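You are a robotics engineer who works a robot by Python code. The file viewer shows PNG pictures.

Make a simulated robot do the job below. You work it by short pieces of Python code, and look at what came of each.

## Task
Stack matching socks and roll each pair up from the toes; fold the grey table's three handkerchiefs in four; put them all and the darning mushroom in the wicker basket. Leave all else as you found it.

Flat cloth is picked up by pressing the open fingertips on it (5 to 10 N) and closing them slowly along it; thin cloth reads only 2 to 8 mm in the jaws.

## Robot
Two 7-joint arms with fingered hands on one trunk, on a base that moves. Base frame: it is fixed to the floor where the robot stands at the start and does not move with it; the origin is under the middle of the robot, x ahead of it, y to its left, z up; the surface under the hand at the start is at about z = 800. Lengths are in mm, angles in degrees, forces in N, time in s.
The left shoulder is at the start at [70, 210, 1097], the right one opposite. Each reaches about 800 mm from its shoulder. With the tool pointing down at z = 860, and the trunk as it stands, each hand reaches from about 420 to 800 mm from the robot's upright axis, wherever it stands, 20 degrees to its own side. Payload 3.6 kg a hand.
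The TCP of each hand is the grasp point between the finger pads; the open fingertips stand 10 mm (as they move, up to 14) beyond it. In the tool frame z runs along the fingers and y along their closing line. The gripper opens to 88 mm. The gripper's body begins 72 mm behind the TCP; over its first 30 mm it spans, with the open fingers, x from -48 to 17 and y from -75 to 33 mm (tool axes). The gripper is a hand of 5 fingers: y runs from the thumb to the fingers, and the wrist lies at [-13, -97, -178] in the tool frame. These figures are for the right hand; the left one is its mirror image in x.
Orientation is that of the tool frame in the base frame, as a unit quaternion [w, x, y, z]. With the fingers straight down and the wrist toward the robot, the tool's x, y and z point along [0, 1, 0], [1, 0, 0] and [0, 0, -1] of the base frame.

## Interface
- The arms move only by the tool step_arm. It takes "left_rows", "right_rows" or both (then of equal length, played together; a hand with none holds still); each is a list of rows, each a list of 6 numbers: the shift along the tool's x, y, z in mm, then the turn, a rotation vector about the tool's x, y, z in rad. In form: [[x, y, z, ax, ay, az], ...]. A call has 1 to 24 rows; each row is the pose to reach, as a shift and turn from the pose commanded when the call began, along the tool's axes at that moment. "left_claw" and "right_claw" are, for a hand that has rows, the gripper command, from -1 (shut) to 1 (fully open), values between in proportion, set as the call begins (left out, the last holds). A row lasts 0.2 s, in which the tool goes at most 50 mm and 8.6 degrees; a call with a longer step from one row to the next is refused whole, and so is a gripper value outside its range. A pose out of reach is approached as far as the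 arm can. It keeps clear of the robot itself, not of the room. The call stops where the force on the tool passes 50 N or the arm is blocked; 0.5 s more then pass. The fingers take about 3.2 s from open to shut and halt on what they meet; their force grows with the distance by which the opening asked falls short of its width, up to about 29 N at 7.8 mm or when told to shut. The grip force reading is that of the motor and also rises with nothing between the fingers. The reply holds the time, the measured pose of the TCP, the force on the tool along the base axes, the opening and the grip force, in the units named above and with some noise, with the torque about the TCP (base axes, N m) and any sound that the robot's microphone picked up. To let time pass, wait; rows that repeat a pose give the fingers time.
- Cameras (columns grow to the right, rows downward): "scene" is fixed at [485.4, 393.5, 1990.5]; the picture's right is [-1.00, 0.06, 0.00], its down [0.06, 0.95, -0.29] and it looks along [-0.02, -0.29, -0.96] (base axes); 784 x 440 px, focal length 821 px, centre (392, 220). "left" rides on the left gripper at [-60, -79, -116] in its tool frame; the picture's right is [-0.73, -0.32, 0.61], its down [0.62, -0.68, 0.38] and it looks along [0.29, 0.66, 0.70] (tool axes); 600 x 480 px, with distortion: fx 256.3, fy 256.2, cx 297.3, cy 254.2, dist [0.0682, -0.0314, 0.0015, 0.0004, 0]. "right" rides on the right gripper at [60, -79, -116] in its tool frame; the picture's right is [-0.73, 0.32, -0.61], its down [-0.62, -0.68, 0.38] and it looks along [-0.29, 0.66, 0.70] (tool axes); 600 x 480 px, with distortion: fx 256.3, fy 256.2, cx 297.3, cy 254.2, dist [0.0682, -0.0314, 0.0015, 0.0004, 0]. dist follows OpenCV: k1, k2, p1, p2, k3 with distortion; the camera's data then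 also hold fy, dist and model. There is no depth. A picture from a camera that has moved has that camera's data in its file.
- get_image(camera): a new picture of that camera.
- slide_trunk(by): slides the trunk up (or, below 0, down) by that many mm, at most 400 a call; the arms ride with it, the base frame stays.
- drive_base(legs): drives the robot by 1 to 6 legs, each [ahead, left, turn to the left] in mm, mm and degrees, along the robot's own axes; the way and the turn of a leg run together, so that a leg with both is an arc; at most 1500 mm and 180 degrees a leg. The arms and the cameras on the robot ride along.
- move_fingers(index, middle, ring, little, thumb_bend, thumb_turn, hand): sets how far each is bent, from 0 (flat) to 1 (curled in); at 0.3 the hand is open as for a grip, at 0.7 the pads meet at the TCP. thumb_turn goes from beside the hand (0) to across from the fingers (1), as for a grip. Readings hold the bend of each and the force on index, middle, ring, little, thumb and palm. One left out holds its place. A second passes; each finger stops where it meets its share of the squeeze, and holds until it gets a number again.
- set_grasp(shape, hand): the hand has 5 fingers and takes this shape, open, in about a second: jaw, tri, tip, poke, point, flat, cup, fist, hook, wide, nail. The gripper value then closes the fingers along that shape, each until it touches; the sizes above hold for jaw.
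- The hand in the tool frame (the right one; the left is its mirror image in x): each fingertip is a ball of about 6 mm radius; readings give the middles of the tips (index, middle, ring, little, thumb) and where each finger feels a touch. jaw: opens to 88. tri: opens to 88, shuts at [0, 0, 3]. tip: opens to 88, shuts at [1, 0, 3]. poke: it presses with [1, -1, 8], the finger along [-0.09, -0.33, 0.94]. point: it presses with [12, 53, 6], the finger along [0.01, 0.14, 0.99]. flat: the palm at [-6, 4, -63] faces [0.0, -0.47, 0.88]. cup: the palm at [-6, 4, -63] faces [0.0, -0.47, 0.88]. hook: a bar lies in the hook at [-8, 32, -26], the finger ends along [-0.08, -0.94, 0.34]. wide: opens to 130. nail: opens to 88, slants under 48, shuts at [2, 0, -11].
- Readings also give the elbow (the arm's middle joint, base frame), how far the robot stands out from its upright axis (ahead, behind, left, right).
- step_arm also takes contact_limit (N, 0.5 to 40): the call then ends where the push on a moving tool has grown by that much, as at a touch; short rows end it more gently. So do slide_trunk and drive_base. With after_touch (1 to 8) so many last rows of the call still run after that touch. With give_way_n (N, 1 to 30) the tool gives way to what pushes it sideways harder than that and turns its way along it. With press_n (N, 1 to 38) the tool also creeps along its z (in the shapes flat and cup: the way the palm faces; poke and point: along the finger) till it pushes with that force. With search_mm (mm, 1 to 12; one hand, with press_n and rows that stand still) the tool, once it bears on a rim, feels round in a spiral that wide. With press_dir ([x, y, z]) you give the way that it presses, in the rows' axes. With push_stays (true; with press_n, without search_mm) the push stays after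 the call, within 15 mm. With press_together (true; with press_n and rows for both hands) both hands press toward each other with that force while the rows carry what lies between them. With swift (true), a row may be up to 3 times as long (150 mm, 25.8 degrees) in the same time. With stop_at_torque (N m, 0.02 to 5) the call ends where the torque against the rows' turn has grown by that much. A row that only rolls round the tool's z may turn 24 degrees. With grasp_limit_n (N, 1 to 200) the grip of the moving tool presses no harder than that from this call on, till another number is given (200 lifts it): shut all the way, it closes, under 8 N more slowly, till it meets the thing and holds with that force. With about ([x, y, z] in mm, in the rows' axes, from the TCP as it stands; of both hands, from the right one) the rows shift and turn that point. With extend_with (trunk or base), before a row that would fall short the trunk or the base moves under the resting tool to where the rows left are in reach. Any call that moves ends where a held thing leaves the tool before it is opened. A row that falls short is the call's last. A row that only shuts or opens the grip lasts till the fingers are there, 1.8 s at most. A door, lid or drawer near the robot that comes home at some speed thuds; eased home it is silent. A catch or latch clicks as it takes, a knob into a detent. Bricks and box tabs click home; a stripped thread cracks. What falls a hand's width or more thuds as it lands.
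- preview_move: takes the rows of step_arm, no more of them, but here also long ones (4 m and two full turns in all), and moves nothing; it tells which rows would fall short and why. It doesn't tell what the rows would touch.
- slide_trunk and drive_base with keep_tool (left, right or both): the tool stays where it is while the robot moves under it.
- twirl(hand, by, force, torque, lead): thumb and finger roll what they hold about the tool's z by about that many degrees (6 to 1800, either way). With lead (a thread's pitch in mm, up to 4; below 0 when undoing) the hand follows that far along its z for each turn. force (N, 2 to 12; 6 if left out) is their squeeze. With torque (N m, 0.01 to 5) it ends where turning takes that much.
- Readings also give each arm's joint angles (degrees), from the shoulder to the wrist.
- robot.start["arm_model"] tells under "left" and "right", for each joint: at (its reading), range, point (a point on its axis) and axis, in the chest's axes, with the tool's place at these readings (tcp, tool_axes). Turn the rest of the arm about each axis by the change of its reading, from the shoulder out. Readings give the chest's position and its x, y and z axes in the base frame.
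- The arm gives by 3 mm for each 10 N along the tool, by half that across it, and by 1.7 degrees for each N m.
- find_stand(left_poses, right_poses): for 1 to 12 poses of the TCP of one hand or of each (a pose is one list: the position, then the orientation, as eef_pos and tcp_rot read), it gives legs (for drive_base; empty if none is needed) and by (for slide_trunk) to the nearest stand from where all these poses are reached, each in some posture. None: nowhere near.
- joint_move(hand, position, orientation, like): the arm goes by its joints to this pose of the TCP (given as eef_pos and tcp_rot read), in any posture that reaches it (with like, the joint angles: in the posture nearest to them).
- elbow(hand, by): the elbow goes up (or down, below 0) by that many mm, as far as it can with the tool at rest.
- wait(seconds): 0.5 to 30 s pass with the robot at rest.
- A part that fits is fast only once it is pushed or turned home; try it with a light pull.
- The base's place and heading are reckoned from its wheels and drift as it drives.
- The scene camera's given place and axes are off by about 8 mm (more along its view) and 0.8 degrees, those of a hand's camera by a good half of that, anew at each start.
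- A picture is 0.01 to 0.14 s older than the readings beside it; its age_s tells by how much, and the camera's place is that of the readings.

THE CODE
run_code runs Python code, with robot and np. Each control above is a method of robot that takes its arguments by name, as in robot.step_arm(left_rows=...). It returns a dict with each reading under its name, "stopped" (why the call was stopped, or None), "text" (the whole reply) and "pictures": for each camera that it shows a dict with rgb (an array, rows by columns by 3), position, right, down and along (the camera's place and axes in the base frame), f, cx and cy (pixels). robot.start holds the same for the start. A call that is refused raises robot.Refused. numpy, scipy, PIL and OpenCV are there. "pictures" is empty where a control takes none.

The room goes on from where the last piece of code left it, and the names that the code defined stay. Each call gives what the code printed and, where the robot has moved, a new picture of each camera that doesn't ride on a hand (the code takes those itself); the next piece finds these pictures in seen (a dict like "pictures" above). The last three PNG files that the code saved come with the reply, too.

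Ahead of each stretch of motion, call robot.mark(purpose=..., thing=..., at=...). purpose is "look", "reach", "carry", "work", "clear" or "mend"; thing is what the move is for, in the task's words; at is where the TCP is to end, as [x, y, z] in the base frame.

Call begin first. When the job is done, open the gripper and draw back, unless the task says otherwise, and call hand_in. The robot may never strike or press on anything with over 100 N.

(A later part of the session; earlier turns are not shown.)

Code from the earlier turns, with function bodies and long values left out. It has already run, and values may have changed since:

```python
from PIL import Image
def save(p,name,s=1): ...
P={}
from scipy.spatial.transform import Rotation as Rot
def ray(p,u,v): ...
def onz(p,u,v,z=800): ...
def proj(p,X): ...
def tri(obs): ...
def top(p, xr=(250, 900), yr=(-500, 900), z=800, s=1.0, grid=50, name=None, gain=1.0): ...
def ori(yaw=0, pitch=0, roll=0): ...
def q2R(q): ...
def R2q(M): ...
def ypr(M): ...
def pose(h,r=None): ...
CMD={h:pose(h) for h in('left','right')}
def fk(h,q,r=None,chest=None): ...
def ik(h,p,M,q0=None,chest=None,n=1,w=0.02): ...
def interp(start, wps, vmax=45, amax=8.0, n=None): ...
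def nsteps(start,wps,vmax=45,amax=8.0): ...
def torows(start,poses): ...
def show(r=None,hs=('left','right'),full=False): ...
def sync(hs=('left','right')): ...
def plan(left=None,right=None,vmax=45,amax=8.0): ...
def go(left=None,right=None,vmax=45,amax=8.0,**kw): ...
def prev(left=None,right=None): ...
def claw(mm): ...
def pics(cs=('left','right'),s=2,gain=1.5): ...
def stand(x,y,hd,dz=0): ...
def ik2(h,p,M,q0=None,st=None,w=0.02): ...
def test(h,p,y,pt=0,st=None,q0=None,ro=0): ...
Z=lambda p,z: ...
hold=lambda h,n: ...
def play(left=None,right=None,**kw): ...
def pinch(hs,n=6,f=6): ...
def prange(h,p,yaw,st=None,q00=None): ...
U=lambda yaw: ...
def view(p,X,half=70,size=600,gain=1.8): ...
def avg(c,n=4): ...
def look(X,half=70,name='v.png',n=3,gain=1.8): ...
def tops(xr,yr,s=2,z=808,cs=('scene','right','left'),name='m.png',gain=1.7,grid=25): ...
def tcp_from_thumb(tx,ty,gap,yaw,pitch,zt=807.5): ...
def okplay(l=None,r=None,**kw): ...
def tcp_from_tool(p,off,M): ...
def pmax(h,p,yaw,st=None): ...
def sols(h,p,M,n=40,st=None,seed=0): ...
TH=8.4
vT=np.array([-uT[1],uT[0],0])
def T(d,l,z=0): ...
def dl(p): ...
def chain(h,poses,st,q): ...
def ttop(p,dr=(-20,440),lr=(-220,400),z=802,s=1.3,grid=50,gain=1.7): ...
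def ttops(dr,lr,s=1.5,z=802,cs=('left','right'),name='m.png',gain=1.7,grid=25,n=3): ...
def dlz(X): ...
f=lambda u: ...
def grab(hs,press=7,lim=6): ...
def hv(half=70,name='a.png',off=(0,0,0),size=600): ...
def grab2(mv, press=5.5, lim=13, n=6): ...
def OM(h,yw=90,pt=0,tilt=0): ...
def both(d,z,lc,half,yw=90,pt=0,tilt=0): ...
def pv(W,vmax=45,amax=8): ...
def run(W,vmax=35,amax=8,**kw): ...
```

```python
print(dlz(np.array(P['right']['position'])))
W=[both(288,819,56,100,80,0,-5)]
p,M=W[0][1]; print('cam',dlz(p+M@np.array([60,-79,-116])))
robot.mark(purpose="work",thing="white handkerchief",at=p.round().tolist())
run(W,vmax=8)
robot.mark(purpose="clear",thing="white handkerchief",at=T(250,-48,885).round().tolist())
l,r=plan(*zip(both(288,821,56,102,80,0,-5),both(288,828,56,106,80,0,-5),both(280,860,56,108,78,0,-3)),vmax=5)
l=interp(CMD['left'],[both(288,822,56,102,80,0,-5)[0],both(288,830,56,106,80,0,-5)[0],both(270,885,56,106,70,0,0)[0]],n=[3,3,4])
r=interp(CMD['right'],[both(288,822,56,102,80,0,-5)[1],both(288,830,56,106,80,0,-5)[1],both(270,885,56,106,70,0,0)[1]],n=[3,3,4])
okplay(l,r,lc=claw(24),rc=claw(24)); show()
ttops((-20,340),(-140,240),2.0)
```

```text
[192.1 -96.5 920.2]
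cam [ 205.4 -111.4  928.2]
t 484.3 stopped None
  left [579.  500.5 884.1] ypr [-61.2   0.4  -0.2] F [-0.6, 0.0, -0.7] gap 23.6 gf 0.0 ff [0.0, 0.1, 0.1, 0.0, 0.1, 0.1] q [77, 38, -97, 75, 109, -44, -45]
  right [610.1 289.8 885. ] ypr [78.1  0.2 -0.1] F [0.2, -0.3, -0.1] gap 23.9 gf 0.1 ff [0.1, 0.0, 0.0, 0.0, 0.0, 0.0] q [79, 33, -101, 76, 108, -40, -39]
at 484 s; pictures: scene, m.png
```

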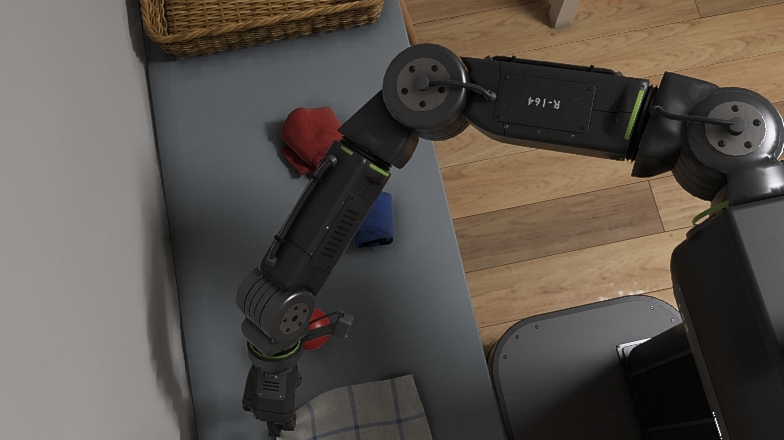

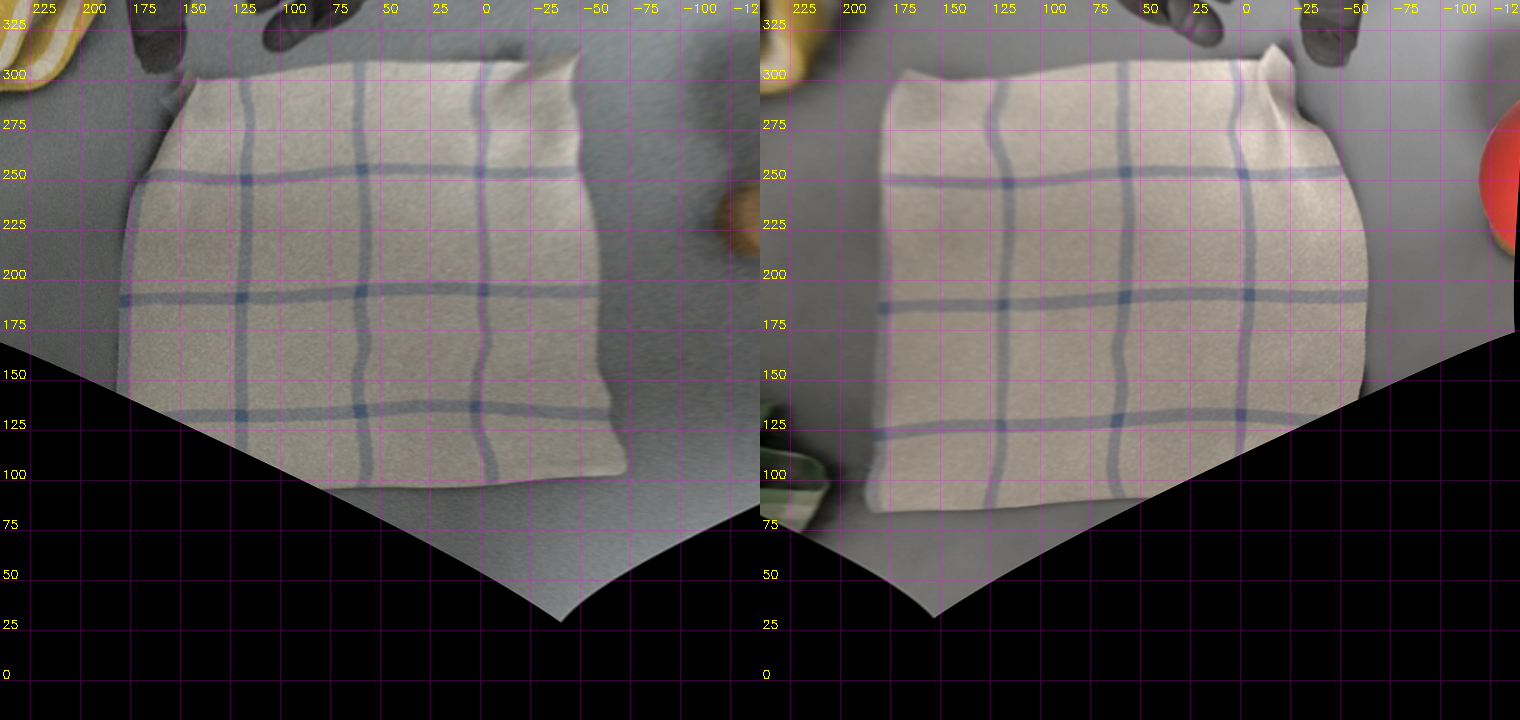

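```python
def pair(dl_,dr_,z,pt=0,yl=0,yr=0):
    return (T(dl_[0],dl_[1],z),ori(TH+yl,pt)),(T(dr_[0],dr_[1],z),ori(TH+yr,pt))
for pt in(-28,-20,-12):
    W=[pair((200,164),(203,-47),870),pair((187,164),(191,-47),812),pair((230,160),(230,-52),945),pair((290,154),(290,-57),945),pair((150,154),(150,-57),817,pt)]
    print(pt,pv(W))
robot.mark(purpose="reach",thing="white handkerchief",at=T(191,-47,811).round().tolist())
run([pair((225,163),(228,-48),885,0,-32,32),pair((188,164),(191,-47),862)],vmax=25,lc=claw(26),rc=claw(26)); show()
ttops((40,340),(-140,240),2.0); pics(s=1.2)
```

```text
-28 ['every row is in reach']
-20 ['every row is in reach']
-12 ['every row is in reach']
t 486.7 stopped None
  left [496.4 489.8 862.1] ypr [ 8.1 -0.   0.2] F [0.3, 0.3, 0.3] gap 24.7 gf 0.0 ff [0.1, 0.0, 0.0, 0.1, 0.1, 0.0] q [72, 43, -102, 113, 28, -68, 88]
  right [530.  281.2 862.4] ypr [ 8.6 -0.   0.2] F [0.4, -0.4, -0.3] gap 25.5 gf 0.1 ff [0.0, 0.1, 0.0, 0.1, 0.0, 0.0] q [75, 35, -106, 110, 30, -70, 93]
at 487 s; pictures: scene, m.png, left.png, right.png
```

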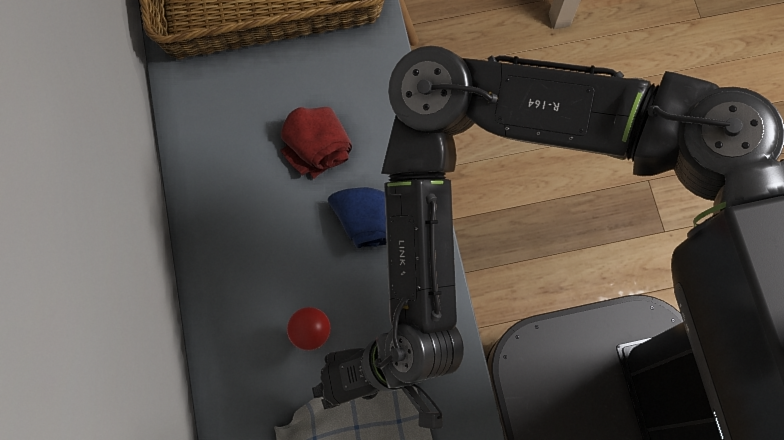

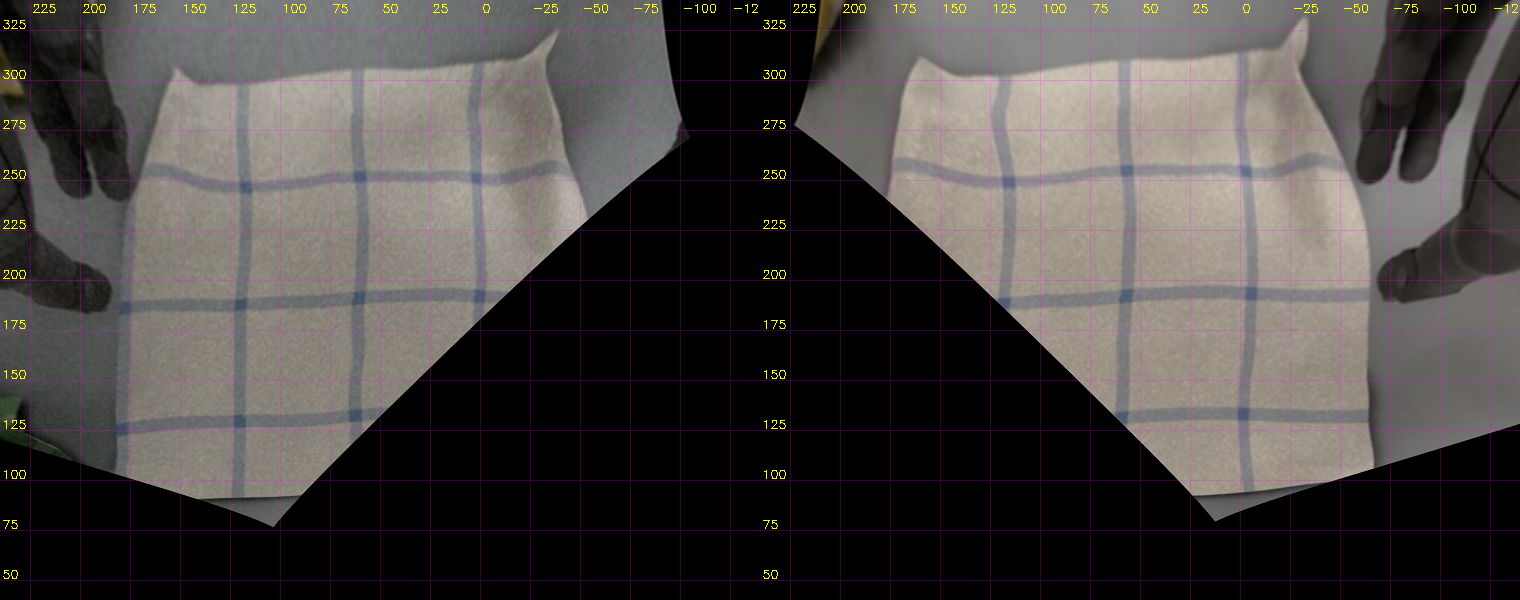

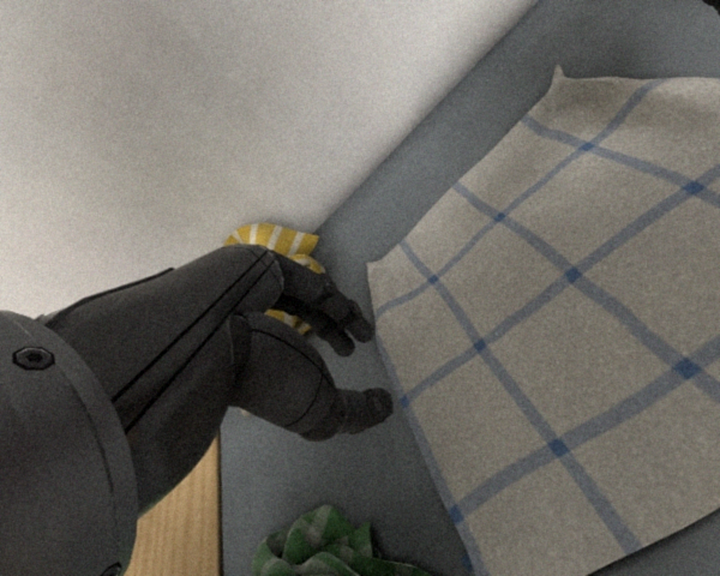

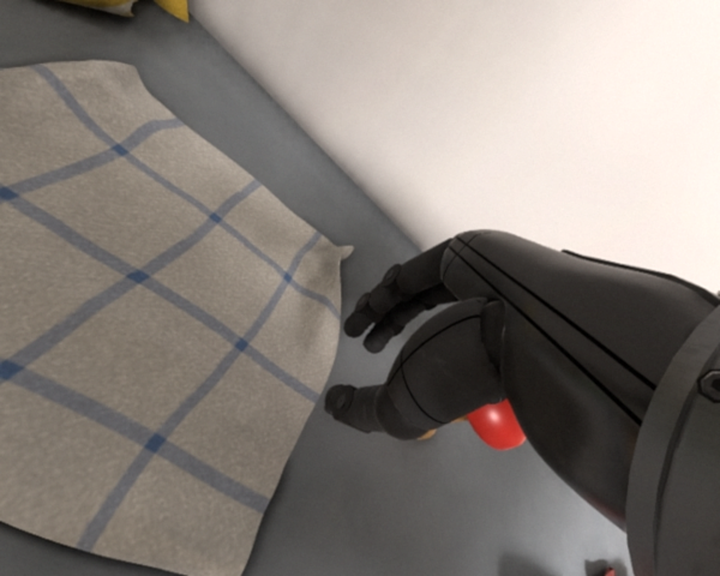

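```python
robot.mark(purpose="work",thing="white handkerchief",at=T(191,-47,811).round().tolist())
run([pair((185,164),(190,-47),830),pair((185,164),(190,-47),811.5)],vmax=16)
grab2({'left':(0,0,0),'right':(0,0,0)},press=5.5,lim=11,n=2); show(full=True)
run([pair((187,163),(191,-47),835),pair((195,162),(197,-48),862)],vmax=14); show(full=True)
hv(80,off=(0,0,-25))
```

```text
[('left', 809.7, 8.1), ('right', 810.3, 5.7)]
t 492.4 stopped None
  left [493.9 489.  810. ] ypr [ 8.5 -0.1  0.1] F [-0.4, -0.2, 5.4] gap 0.0 gf 11.0 ff [0.1, 0.0, 0.1, 0.0, 0.1, 0.1] q [65, 41, -103, 107, 22, -64, 90]
    tips [[-9.3, -0.1, 3.8], [11.5, -0.7, 2.8], [21.0, -4.7, -55.0], [30.6, -5.3, -59.1], [0.5, -5.9, 2.8]] bend [0.7, 0.72, 1.0, 1.0, 0.7, 1.0] elbow [258.0, 718.0, 1105.0]
  right [530.  281.3 811.2] ypr [ 8.8  0.1 -0.4] F [-0.8, -0.6, 5.8] gap 0.0 gf 11.2 ff [0.0, 0.1, 0.1, 0.1, 0.0, 0.0] q [70, 32, -108, 103, 25, -66, 95]
    tips [[8.7, -0.2, 2.9], [-6.5, 0.6, 3.8], [-21.1, -4.9, -54.2], [-29.7, -5.0, -58.3], [1.0, -8.6, 4.1]] bend [0.7, 0.71, 1.0, 1.0, 0.7, 1.0] elbow [396.0, -8.0, 1112.0]
t 494.0 stopped None
  left [504.4 488.9 862.4] ypr [ 8.5 -0.   0.2] F [-0.2, 0.4, -0.6] gap 0.0 gf 11.0 ff [0.1, 0.0, 0.0, 0.1, 0.1, 0.0] q [70, 43, -100, 112, 29, -68, 86]
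    tips [[-9.3, -0.1, 3.8], [11.5, -0.7, 2.8], [21.8, -5.0, -55.2], [30.6, -5.3, -59.1], [0.5, -5.9, 2.8]] bend [0.7, 0.72, 1.0, 1.0, 0.7, 1.0] elbow [261.0, 726.0, 1129.0]
  right [536.7 280.9 862.2] ypr [8.2 0.1 0.1] F [-0.2, -0.4, -0.3] gap 0.0 gf 10.9 ff [0.1, 0.0, 0.0, 0.0, 0.1, 0.0] q [74, 35, -104, 109, 30, -70, 92]
    tips [[8.7, -0.2, 2.9], [-7.6, 2.1, 4.5], [-21.2, -4.3, -55.0], [-31.1, -4.1, -58.7], [0.1, -8.6, 4.7]] bend [0.71, 0.71, 1.0, 1.0, 0.7, 1.0] elbow [400.0, -20.0, 1136.0]
at 494 s; pictures: scene, a.png
```

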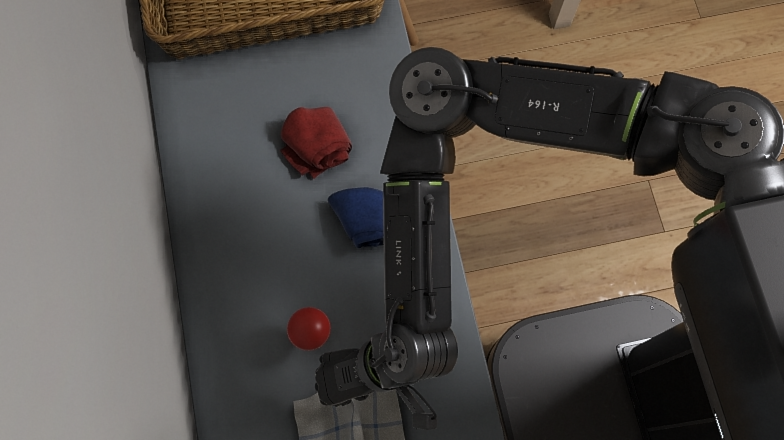

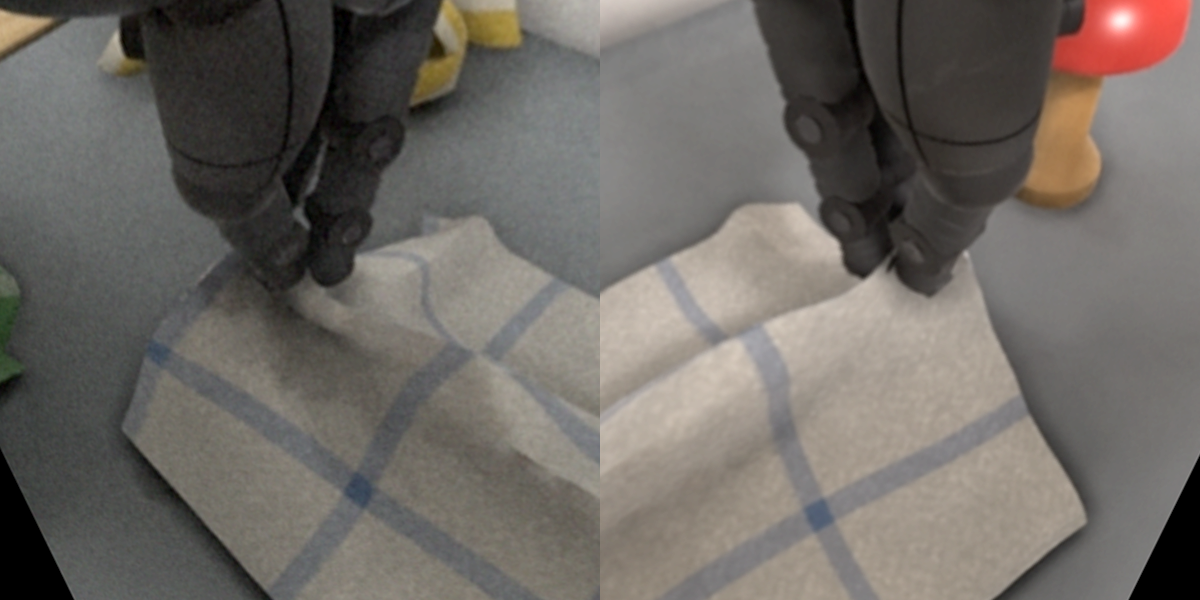

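```python
robot.mark(purpose="work",thing="white handkerchief",at=T(285,-54,945).round().tolist())
run([pair((205,161),(206,-50),905),pair((235,160),(235,-53),945),pair((285,159),(285,-54),948)],vmax=22,grasp_limit_n=8); show(full=True)
pics(s=1.4)
```

```text
t 496.2 stopped None
  left [594.2 498.4 948.5] ypr [ 8.   0.2 -0.5] F [-0.2, 0.1, -0.6] gap 0.0 gf 8.7 ff [0.1, 0.0, 0.0, 0.0, 0.0, 0.0] q [81, 37, -94, 97, 47, -65, 70]
    tips [[-9.2, 1.1, 3.2], [7.3, 0.4, 2.5], [21.8, -5.0, -55.2], [30.6, -5.3, -59.1], [0.5, -5.9, 2.8]] bend [0.7, 0.71, 1.0, 1.0, 0.7, 1.0] elbow [293.0, 707.0, 1175.0]
  right [624.9 287.8 948.6] ypr [8.2 0.2 0.1] F [-0.3, -0.6, 0.1] gap 0.0 gf 8.2 ff [0.0, 0.0, 0.0, 0.0, 0.1, 0.1] q [85, 32, -98, 95, 48, -66, 76]
    tips [[8.7, -0.2, 2.9], [-9.8, 0.1, 3.1], [-21.2, -4.3, -55.0], [-31.1, -4.1, -58.7], [0.5, -6.7, 3.3]] bend [0.7, 0.72, 1.0, 1.0, 0.7, 1.0] elbow [415.0, -4.0, 1186.0]
at 497 s; pictures: scene, left.png, right.png
```

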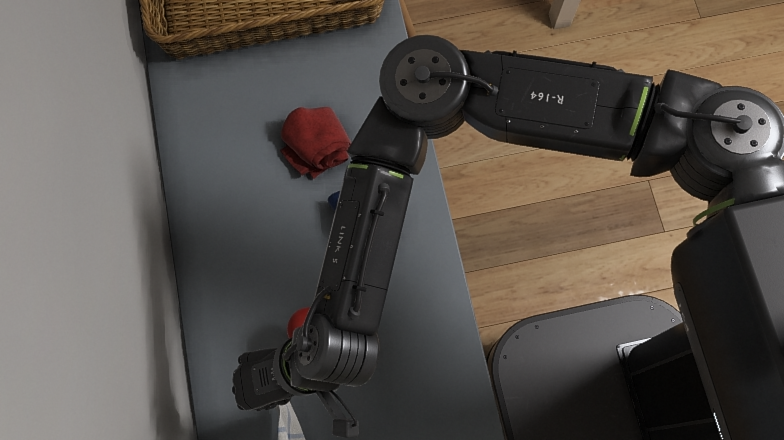

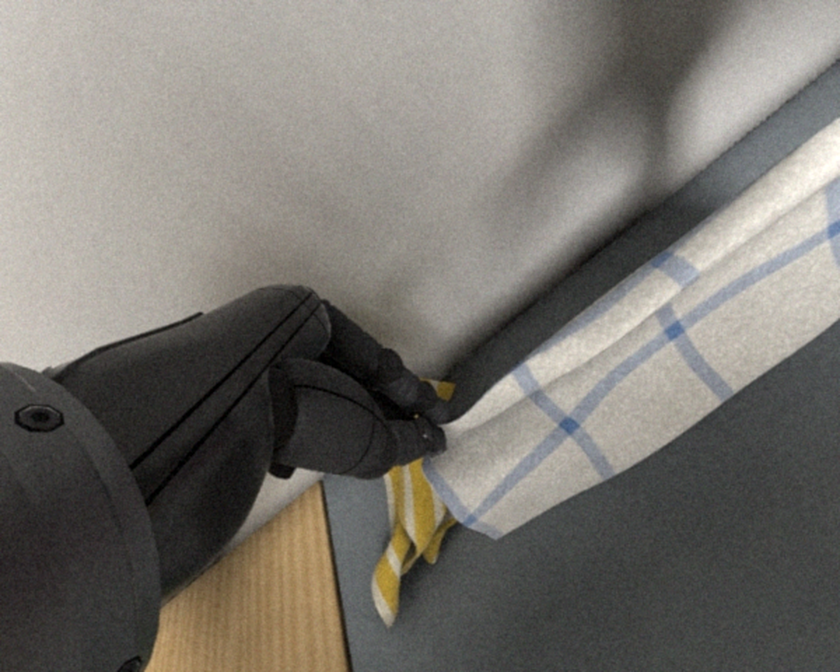

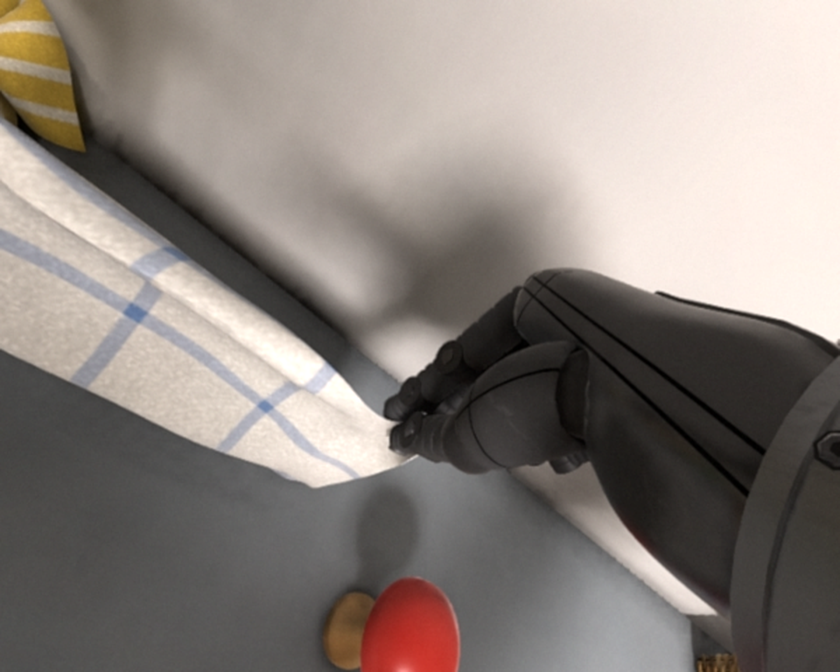

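```python
robot.mark(purpose="work",thing="white handkerchief",at=T(146,-54,817).round().tolist())
run([pair((266,159),(266,-54),930,-3),pair((220,159),(220,-54),890,-12),pair((162,159),(162,-54),832,-24),pair((146,160),(146,-55),817,-28)],vmax=16)
hv(70,'b.png',off=(0,0,-5))
robot.mark(purpose="clear",thing="white handkerchief",at=T(135,-55,880).round().tolist())
W=[pair((145,160),(145,-55),820,-28),pair((142,161),(142,-56),826,-28),pair((132,162),(132,-57),848,-24),pair((135,160),(135,-55),885,-10)]
l=interp(CMD['left'],[w[0] for w in W],n=[2,2,2,3]); r=interp(CMD['right'],[w[1] for w in W],n=[2,2,2,3])
okplay(l,r,lc=claw(20),rc=claw(20)); show()
ttops((80,340),(-140,240),2.0); pics(s=1.2)
```

```text
t 503.2 stopped None
  left [445.  477.8 885.2] ypr [  8.2 -10.   -0.2] F [-0.2, 0.6, 0.0] gap 21.7 gf 0.0 ff [0.0, 0.0, 0.0, 0.1, 0.0, 0.0] q [59, 48, -94, 129, 9, -80, 91]
  right [475.7 265.  885.7] ypr [  8.6 -10.2   0.3] F [0.0, -0.8, 0.4] gap 20.5 gf 0.0 ff [0.0, 0.1, 0.0, 0.0, 0.1, 0.1] q [-1, 7, -27, 128, -15, -81, 26]
at 503 s; pictures: scene, m.png, left.png, right.png
```

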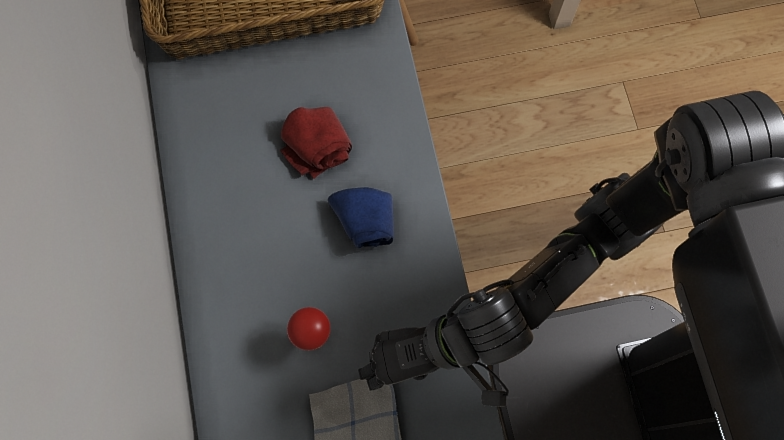

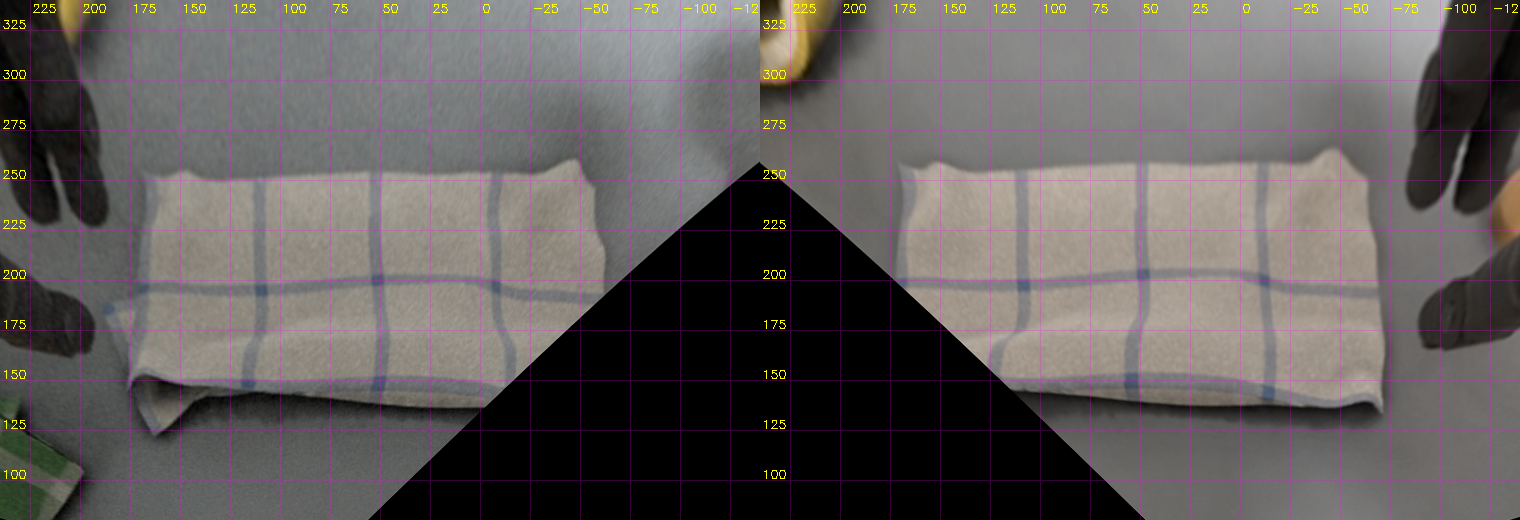

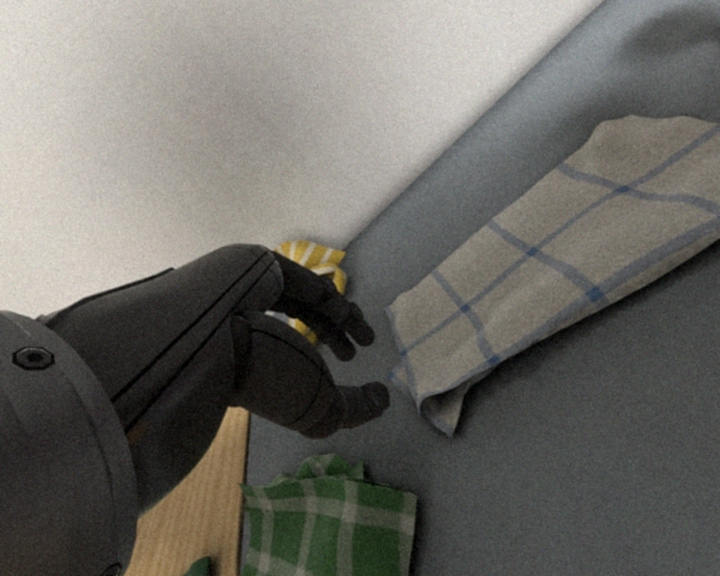

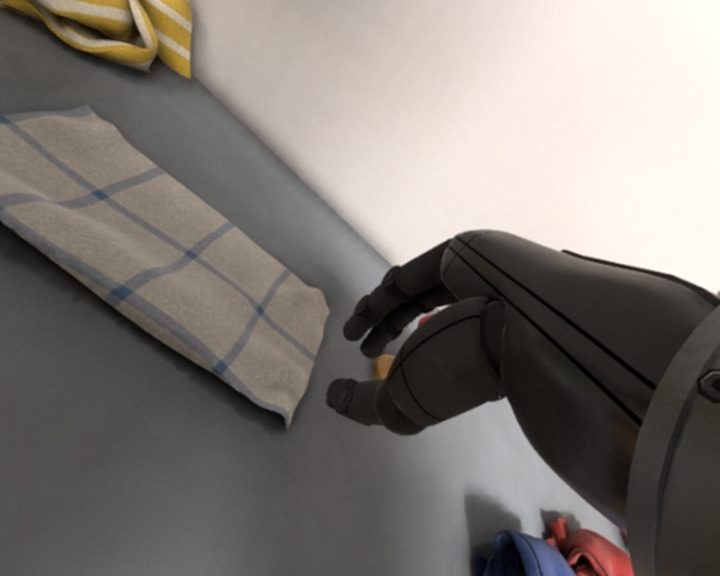

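```python
W=[((T(200,135,895),OM('left',40)),(T(135,-25,895),OM('right',40))),
   ((T(235,95,885),OM('left',80,0,4)),(T(148,15,885),OM('right',80,0,-4))),
   ((T(234,56,858),OM('left',90,0,5)),(T(152,52,858),OM('right',90,0,-5)))]
print(pv(W+[((T(233,54,811),OM('left',90,0,5)),(T(153,54,811),OM('right',90,0,-5))),
            ((T(233,54,945),OM('left',90,0,5)),(T(153,54,945),OM('right',90,0,-5))),
            ((T(125,-215,945),OM('left',90,0,5)),(T(45,-215,945),OM('right',90,0,-5))),
            ((T(125,-85,817),OM('left',90,-20,5)),(T(45,-85,817),OM('right',90,10,-5)))]))
print(pv(W))
```

```text
["right hand would fall short: row 2, 3, 4, 5, 6, 7 (row 2: the arm would meet the robot's body; short by 5.0 mm and 7.0 degrees; another posture of the arm reaches the las"]
["right hand would fall short: row 3, 4, 5, 6, 7, 8, 9, 10, 11, 12, 13, 14 (row 3: the arm would meet the robot's body; short by 5.0 mm and 7.0 degrees; another posture of "]
at 503 s; pictures: scene
```

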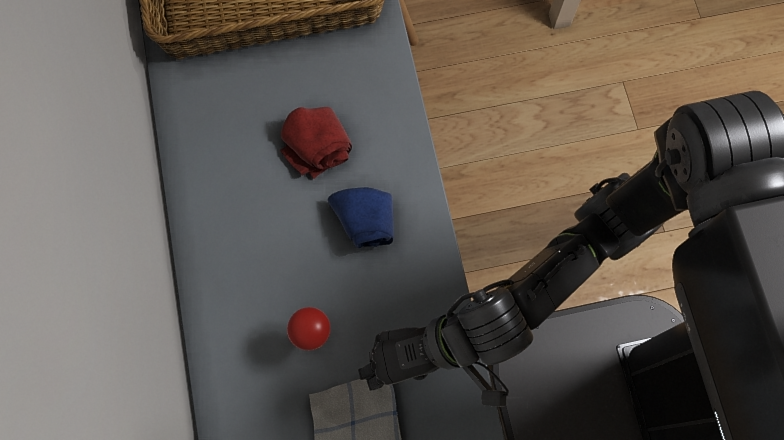

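```python
def swivel(h,p,M,n=30):
    S=sols(h,p,M,n); 
    return sorted({(int(round(fk(h,q)[2][3][2]/20)*20)) for q in S})
for d,l,z,yw,pt in((135,-55,885,0,-10),(160,-40,895,0,-20),(160,-40,895,20,-20),(160,-30,895,40,-25),(160,-30,895,60,-25),(150,15,885,80,-25),(150,15,885,80,0)):
    print(d,l,z,yw,pt,swivel('right',T(d,l,z),OM('right',yw,pt)))
for yw,pt,d in((20,-22,170),(40,-25,170),(30,-30,180)):
    r=interp(CMD['right'],[(T(d,-40,895),OM('right',yw,pt)),(T(150,15,885),OM('right',80,-15,-4)),(T(152,52,858),OM('right',90,0,-5))])
    print(yw,pt,d,len(r),prev(None,r[:24])[:200])
```

```text
135 -55 885 0 -10 [900, 920, 1200, 1220, 1240, 1260]
160 -40 895 0 -20 [900, 920, 940]
160 -40 895 20 -20 [900, 920, 940, 960, 980, 1000, 1020, 1080, 1140]
160 -30 895 40 -25 [900, 920, 960, 980, 1000, 1020, 1040, 1060, 1120, 1160, 1180]
160 -30 895 60 -25 [920, 1000, 1080, 1120, 1140, 1160]
150 15 885 80 -25 [920, 980, 1040, 1060, 1080, 1120, 1140, 1160, 1180, 1200, 1220]
150 15 885 80 0 [980, 1020, 1040, 1060, 1100, 1120, 1140, 1160, 1180, 1260]
20 -22 170 14 every row is in reach
right fingertips at the last pose, as now bent (base frame): [[470.0, 389.0, 854.0], [484.0, 391.0, 854.0], [496.0, 370.0, 905.0], [505.0, 371.0, 912.0], [481.0, 357.0, 855.0]]
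40 -25 170 15 every row is in reach
right fingertips at the last pose, as now bent (base frame): [[470.0, 389.0, 854.0], [484.0, 391.0, 854.0], [496.0, 370.0, 905.0], [505.0, 371.0, 912.0], [481.0, 357.0, 855.0]]
30 -30 180 15 every row is in reach
right fingertips at the last pose, as now bent (base frame): [[470.0, 389.0, 854.0], [484.0, 391.0, 854.0], [496.0, 370.0, 905.0], [505.0, 371.0, 912.0], [481.0, 357.0, 855.0]]
at 503 s; pictures: scene
```

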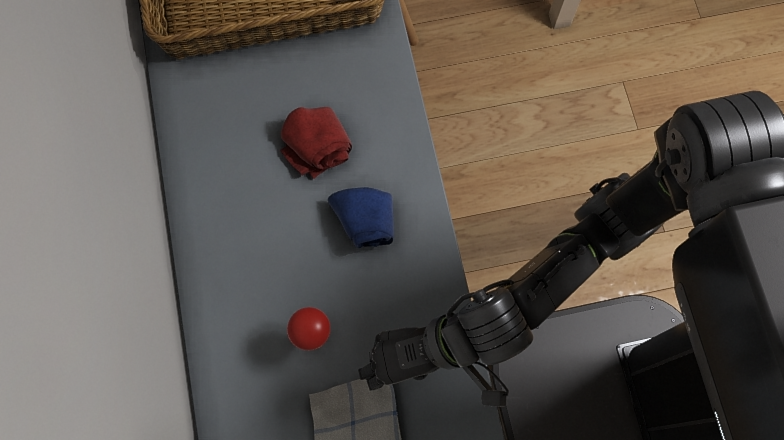

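```python
W=[((T(190,140,895),OM('left',30,-10)),(T(165,-40,895),OM('right',25,-22))),
   ((T(235,105,885),OM('left',80,-5,4)),(T(150,10,885),OM('right',78,-15,-4))),
   ((T(234,60,858),OM('left',90,0,5)),(T(152,48,858),OM('right',90,0,-5)))]
print(pv(W))
W2=[((T(233,54,811),OM('left',90,0,5)),(T(153,54,811),OM('right',90,0,-5))),
            ((T(233,54,945),OM('left',90,0,5)),(T(153,54,945),OM('right',90,0,-5))),
            ((T(125,-215,945),OM('left',90,0,5)),(T(45,-215,945),OM('right',90,0,-5))),
            ((T(125,-85,817),OM('left',90,-20,5)),(T(45,-85,817),OM('right',90,10,-5)))]
print(pv(W+W2))
robot.mark(purpose="reach",thing="white handkerchief",at=T(153,54,811).round().tolist())
run(W,vmax=25,lc=claw(26),rc=claw(26)); show(); print(pv(W2))
ttops((80,340),(-140,240),2.0); pics(s=1.4)
```

```text
['every row is in reach']
['every row is in reach']
t 507.3 stopped None
  left [558.8 394.7 858. ] ypr [-81.3   0.1  -4.9] F [-0.1, -0.5, 0.5] gap 27.4 gf 0.0 ff [0.0, 0.1, 0.0, 0.0, 0.1, 0.0] q [76, 21, -102, 64, 122, -51, -62]
  right [479.3 369.5 856.3] ypr [98.1  0.1 -4.9] F [0.3, 0.0, -0.4] gap 25.8 gf 0.0 ff [0.0, 0.1, 0.0, 0.0, 0.0, 0.1] q [43, 25, -60, 96, 66, -65, -37]
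['every row is in reach']
at 507 s; pictures: scene, m.png, left.png, right.png
```

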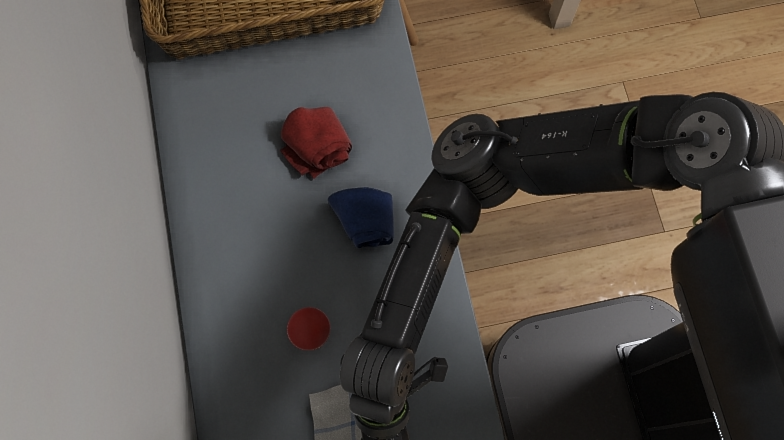

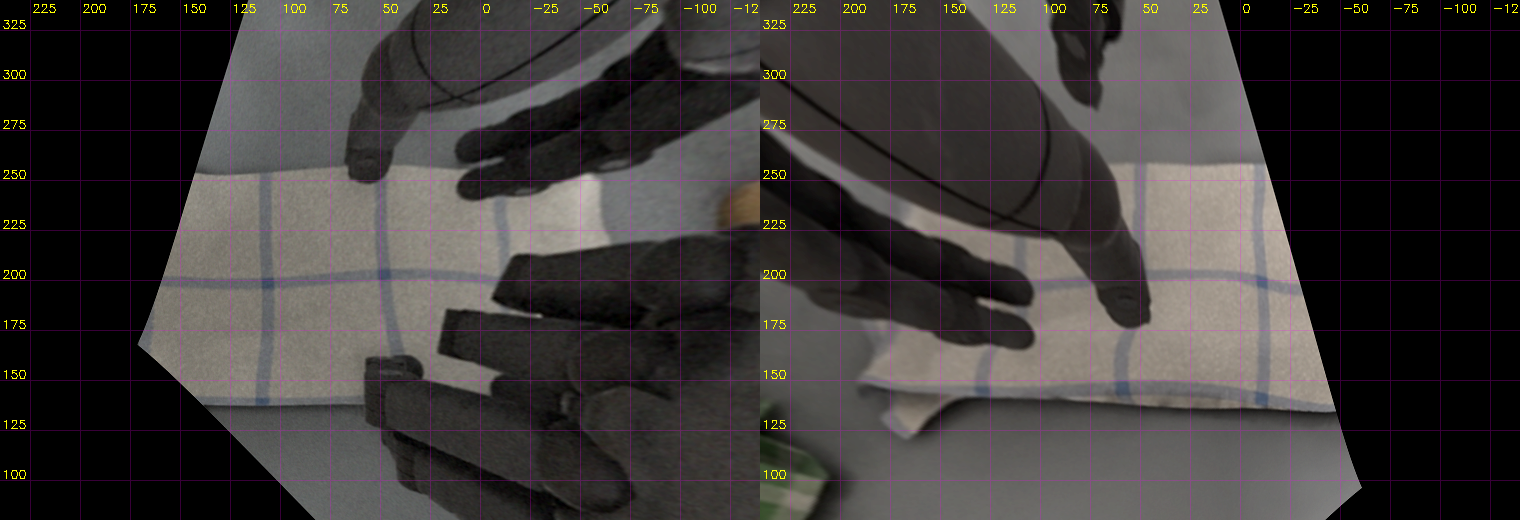

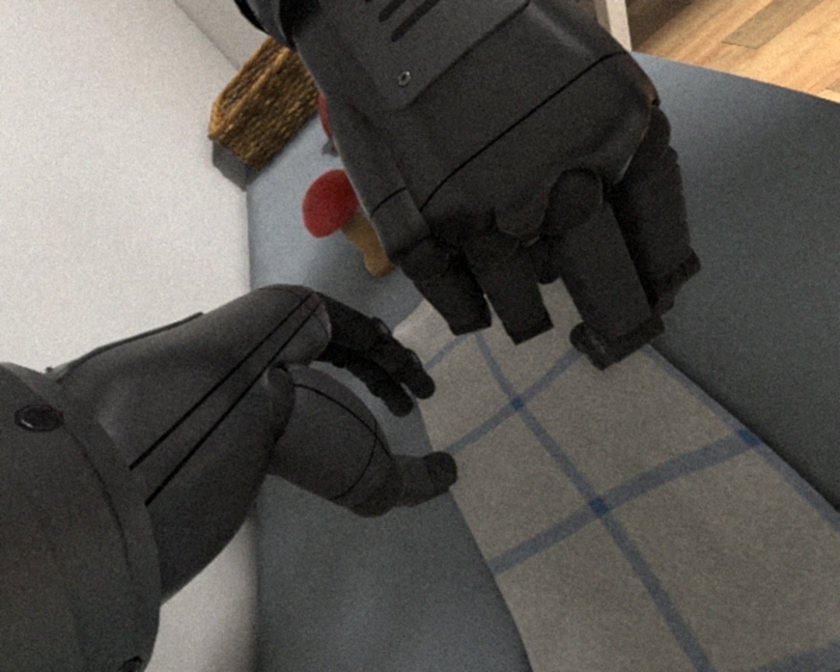

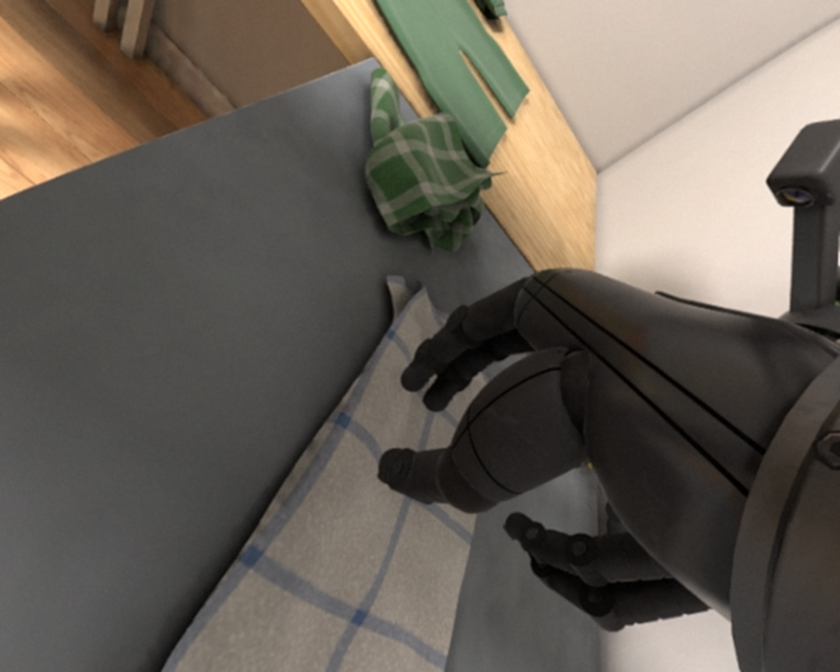

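```python
def sbs(dn,df,l,z,ptl=0,ptr=0):
    return (T(df,l,z),OM('left',90,ptl,4)),(T(dn,l,z),OM('right',90,ptr,-4))
robot.mark(purpose="work",thing="white handkerchief",at=T(152,53,811).round().tolist())
run([sbs(152,232,53,830),sbs(152,232,53,812)],vmax=14)
grab2({'left':(0,0,0),'right':(0,0,0)},press=5.5,lim=11,n=2); show(full=True)
run([sbs(152,232,53,835),sbs(151,232,52,865)],vmax=14,grasp_limit_n=9); show(full=True)
hv(80,off=(0,0,-25))
```

```text
[('left', 809.5, 5.9), ('right', 812.3, 3.0)]
t 513.0 stopped None
  left [556.5 385.6 810.7] ypr [-81.6  -0.1  -3.9] F [-0.3, -0.3, 5.6] gap 0.0 gf 11.1 ff [0.0, 0.3, 0.0, 0.0, 0.0, 0.0] q [70, 17, -100, 57, 121, -49, -67]
    tips [[-7.8, 1.6, 3.0], [5.6, 3.9, 4.0], [21.0, -4.7, -54.7], [31.4, -5.4, -59.1], [-0.2, -6.8, 4.2]] bend [0.7, 0.7, 1.0, 1.0, 0.7, 1.0] elbow [330.0, 613.0, 1107.0]
  right [477.9 375.3 812.2] ypr [98.6 -0.  -4.4] F [0.2, -0.4, 6.4] gap 0.0 gf 11.2 ff [0.1, 0.0, 0.0, 0.0, 0.0, 0.1] q [40, 22, -62, 89, 66, -61, -43]
    tips [[8.3, 0.3, 2.6], [-6.7, 0.9, 4.8], [-20.7, -4.2, -54.0], [-31.6, -4.9, -59.4], [-0.2, -9.4, 4.5]] bend [0.7, 0.71, 1.0, 1.0, 0.7, 1.0] elbow [336.0, 30.0, 1000.0]
t 514.5 stopped None
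  left [556.9 386.1 865.9] ypr [-81.6   0.1  -4. ] F [-2.7, -1.0, -1.0] gap 0.0 gf 8.8 ff [0.0, 0.0, 0.0, 0.1, 0.1, 0.1] q [76, 22, -99, 67, 118, -51, -59]
    tips [[-7.7, 2.2, 4.2], [7.9, 2.2, 3.0], [21.9, -3.6, -54.5], [30.7, -4.9, -59.9], [0.0, -5.4, 3.6]] bend [0.69, 0.71, 1.0, 1.0, 0.7, 1.0] elbow [331.0, 635.0, 1139.0]
  right [477.1 372.9 866.4] ypr [98.1 -0.1 -3.9] F [2.3, 0.4, -0.5] gap 0.0 gf 8.7 ff [0.0, 0.0, 0.0, 0.0, 0.0, 0.0] q [44, 24, -60, 96, 67, -67, -36]
    tips [[6.8, 0.2, 2.7], [-6.7, 0.9, 4.8], [-20.6, -4.3, -55.4], [-31.5, -5.3, -59.8], [-0.2, -9.4, 4.5]] bend [0.71, 0.71, 1.0, 1.0, 0.7, 1.0] elbow [348.0, 21.0, 1016.0]
at 515 s; pictures: scene, a.png
```

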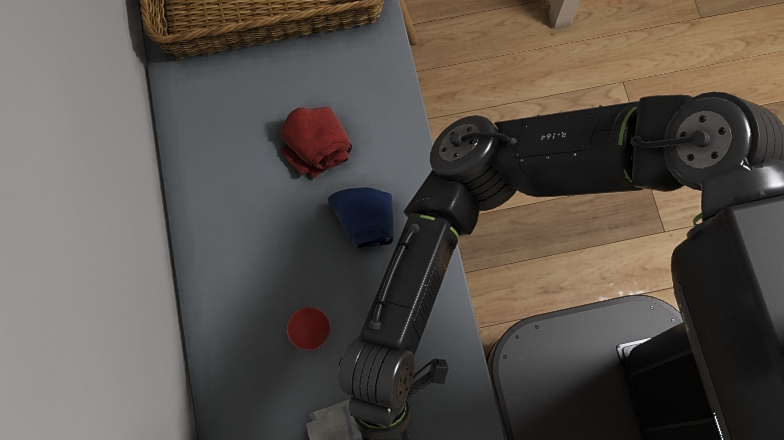

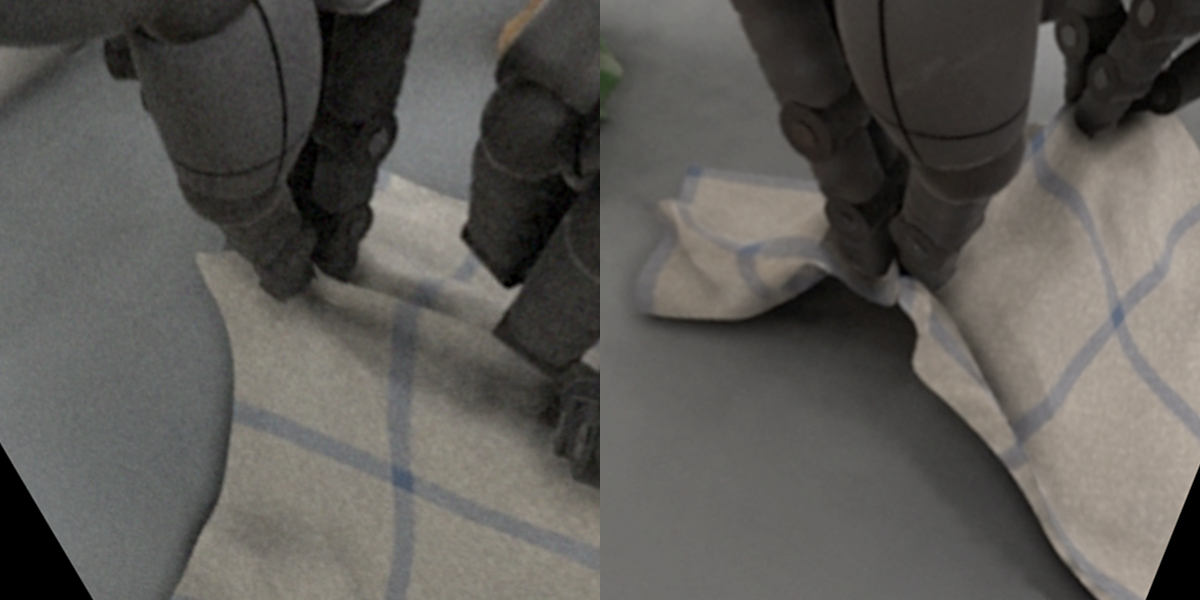

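```python
robot.mark(purpose="work",thing="white handkerchief",at=T(45,-208,945).round().tolist())
run([sbs(148,226,50,905),sbs(130,208,30,948),sbs(70,148,-100,950),sbs(48,126,-208,946)],vmax=28); show()
pics(s=1.3)
Image.fromarray(view(avg('scene'),T(85,-208,880),110,600)).save('a.png')
```

```text
t 518.6 stopped None
  left [488.6 111.  944.8] ypr [-81.7   0.2  -4. ] F [-0.3, 0.4, -0.1] gap 0.0 gf 8.9 ff [0.1, 0.0, 0.0, 0.0, 0.1, 0.0] q [81, -10, -96, 66, 98, -48, -19]
  right [413.2 101.1 946.4] ypr [98.6 -0.1 -3.9] F [-0.1, -0.4, -0.1] gap 0.0 gf 9.3 ff [0.0, 0.0, 0.1, 0.0, 0.0, 0.0] q [34, 82, -49, 126, 105, -57, -60]
at 519 s; pictures: scene, left.png, right.png, a.png
```

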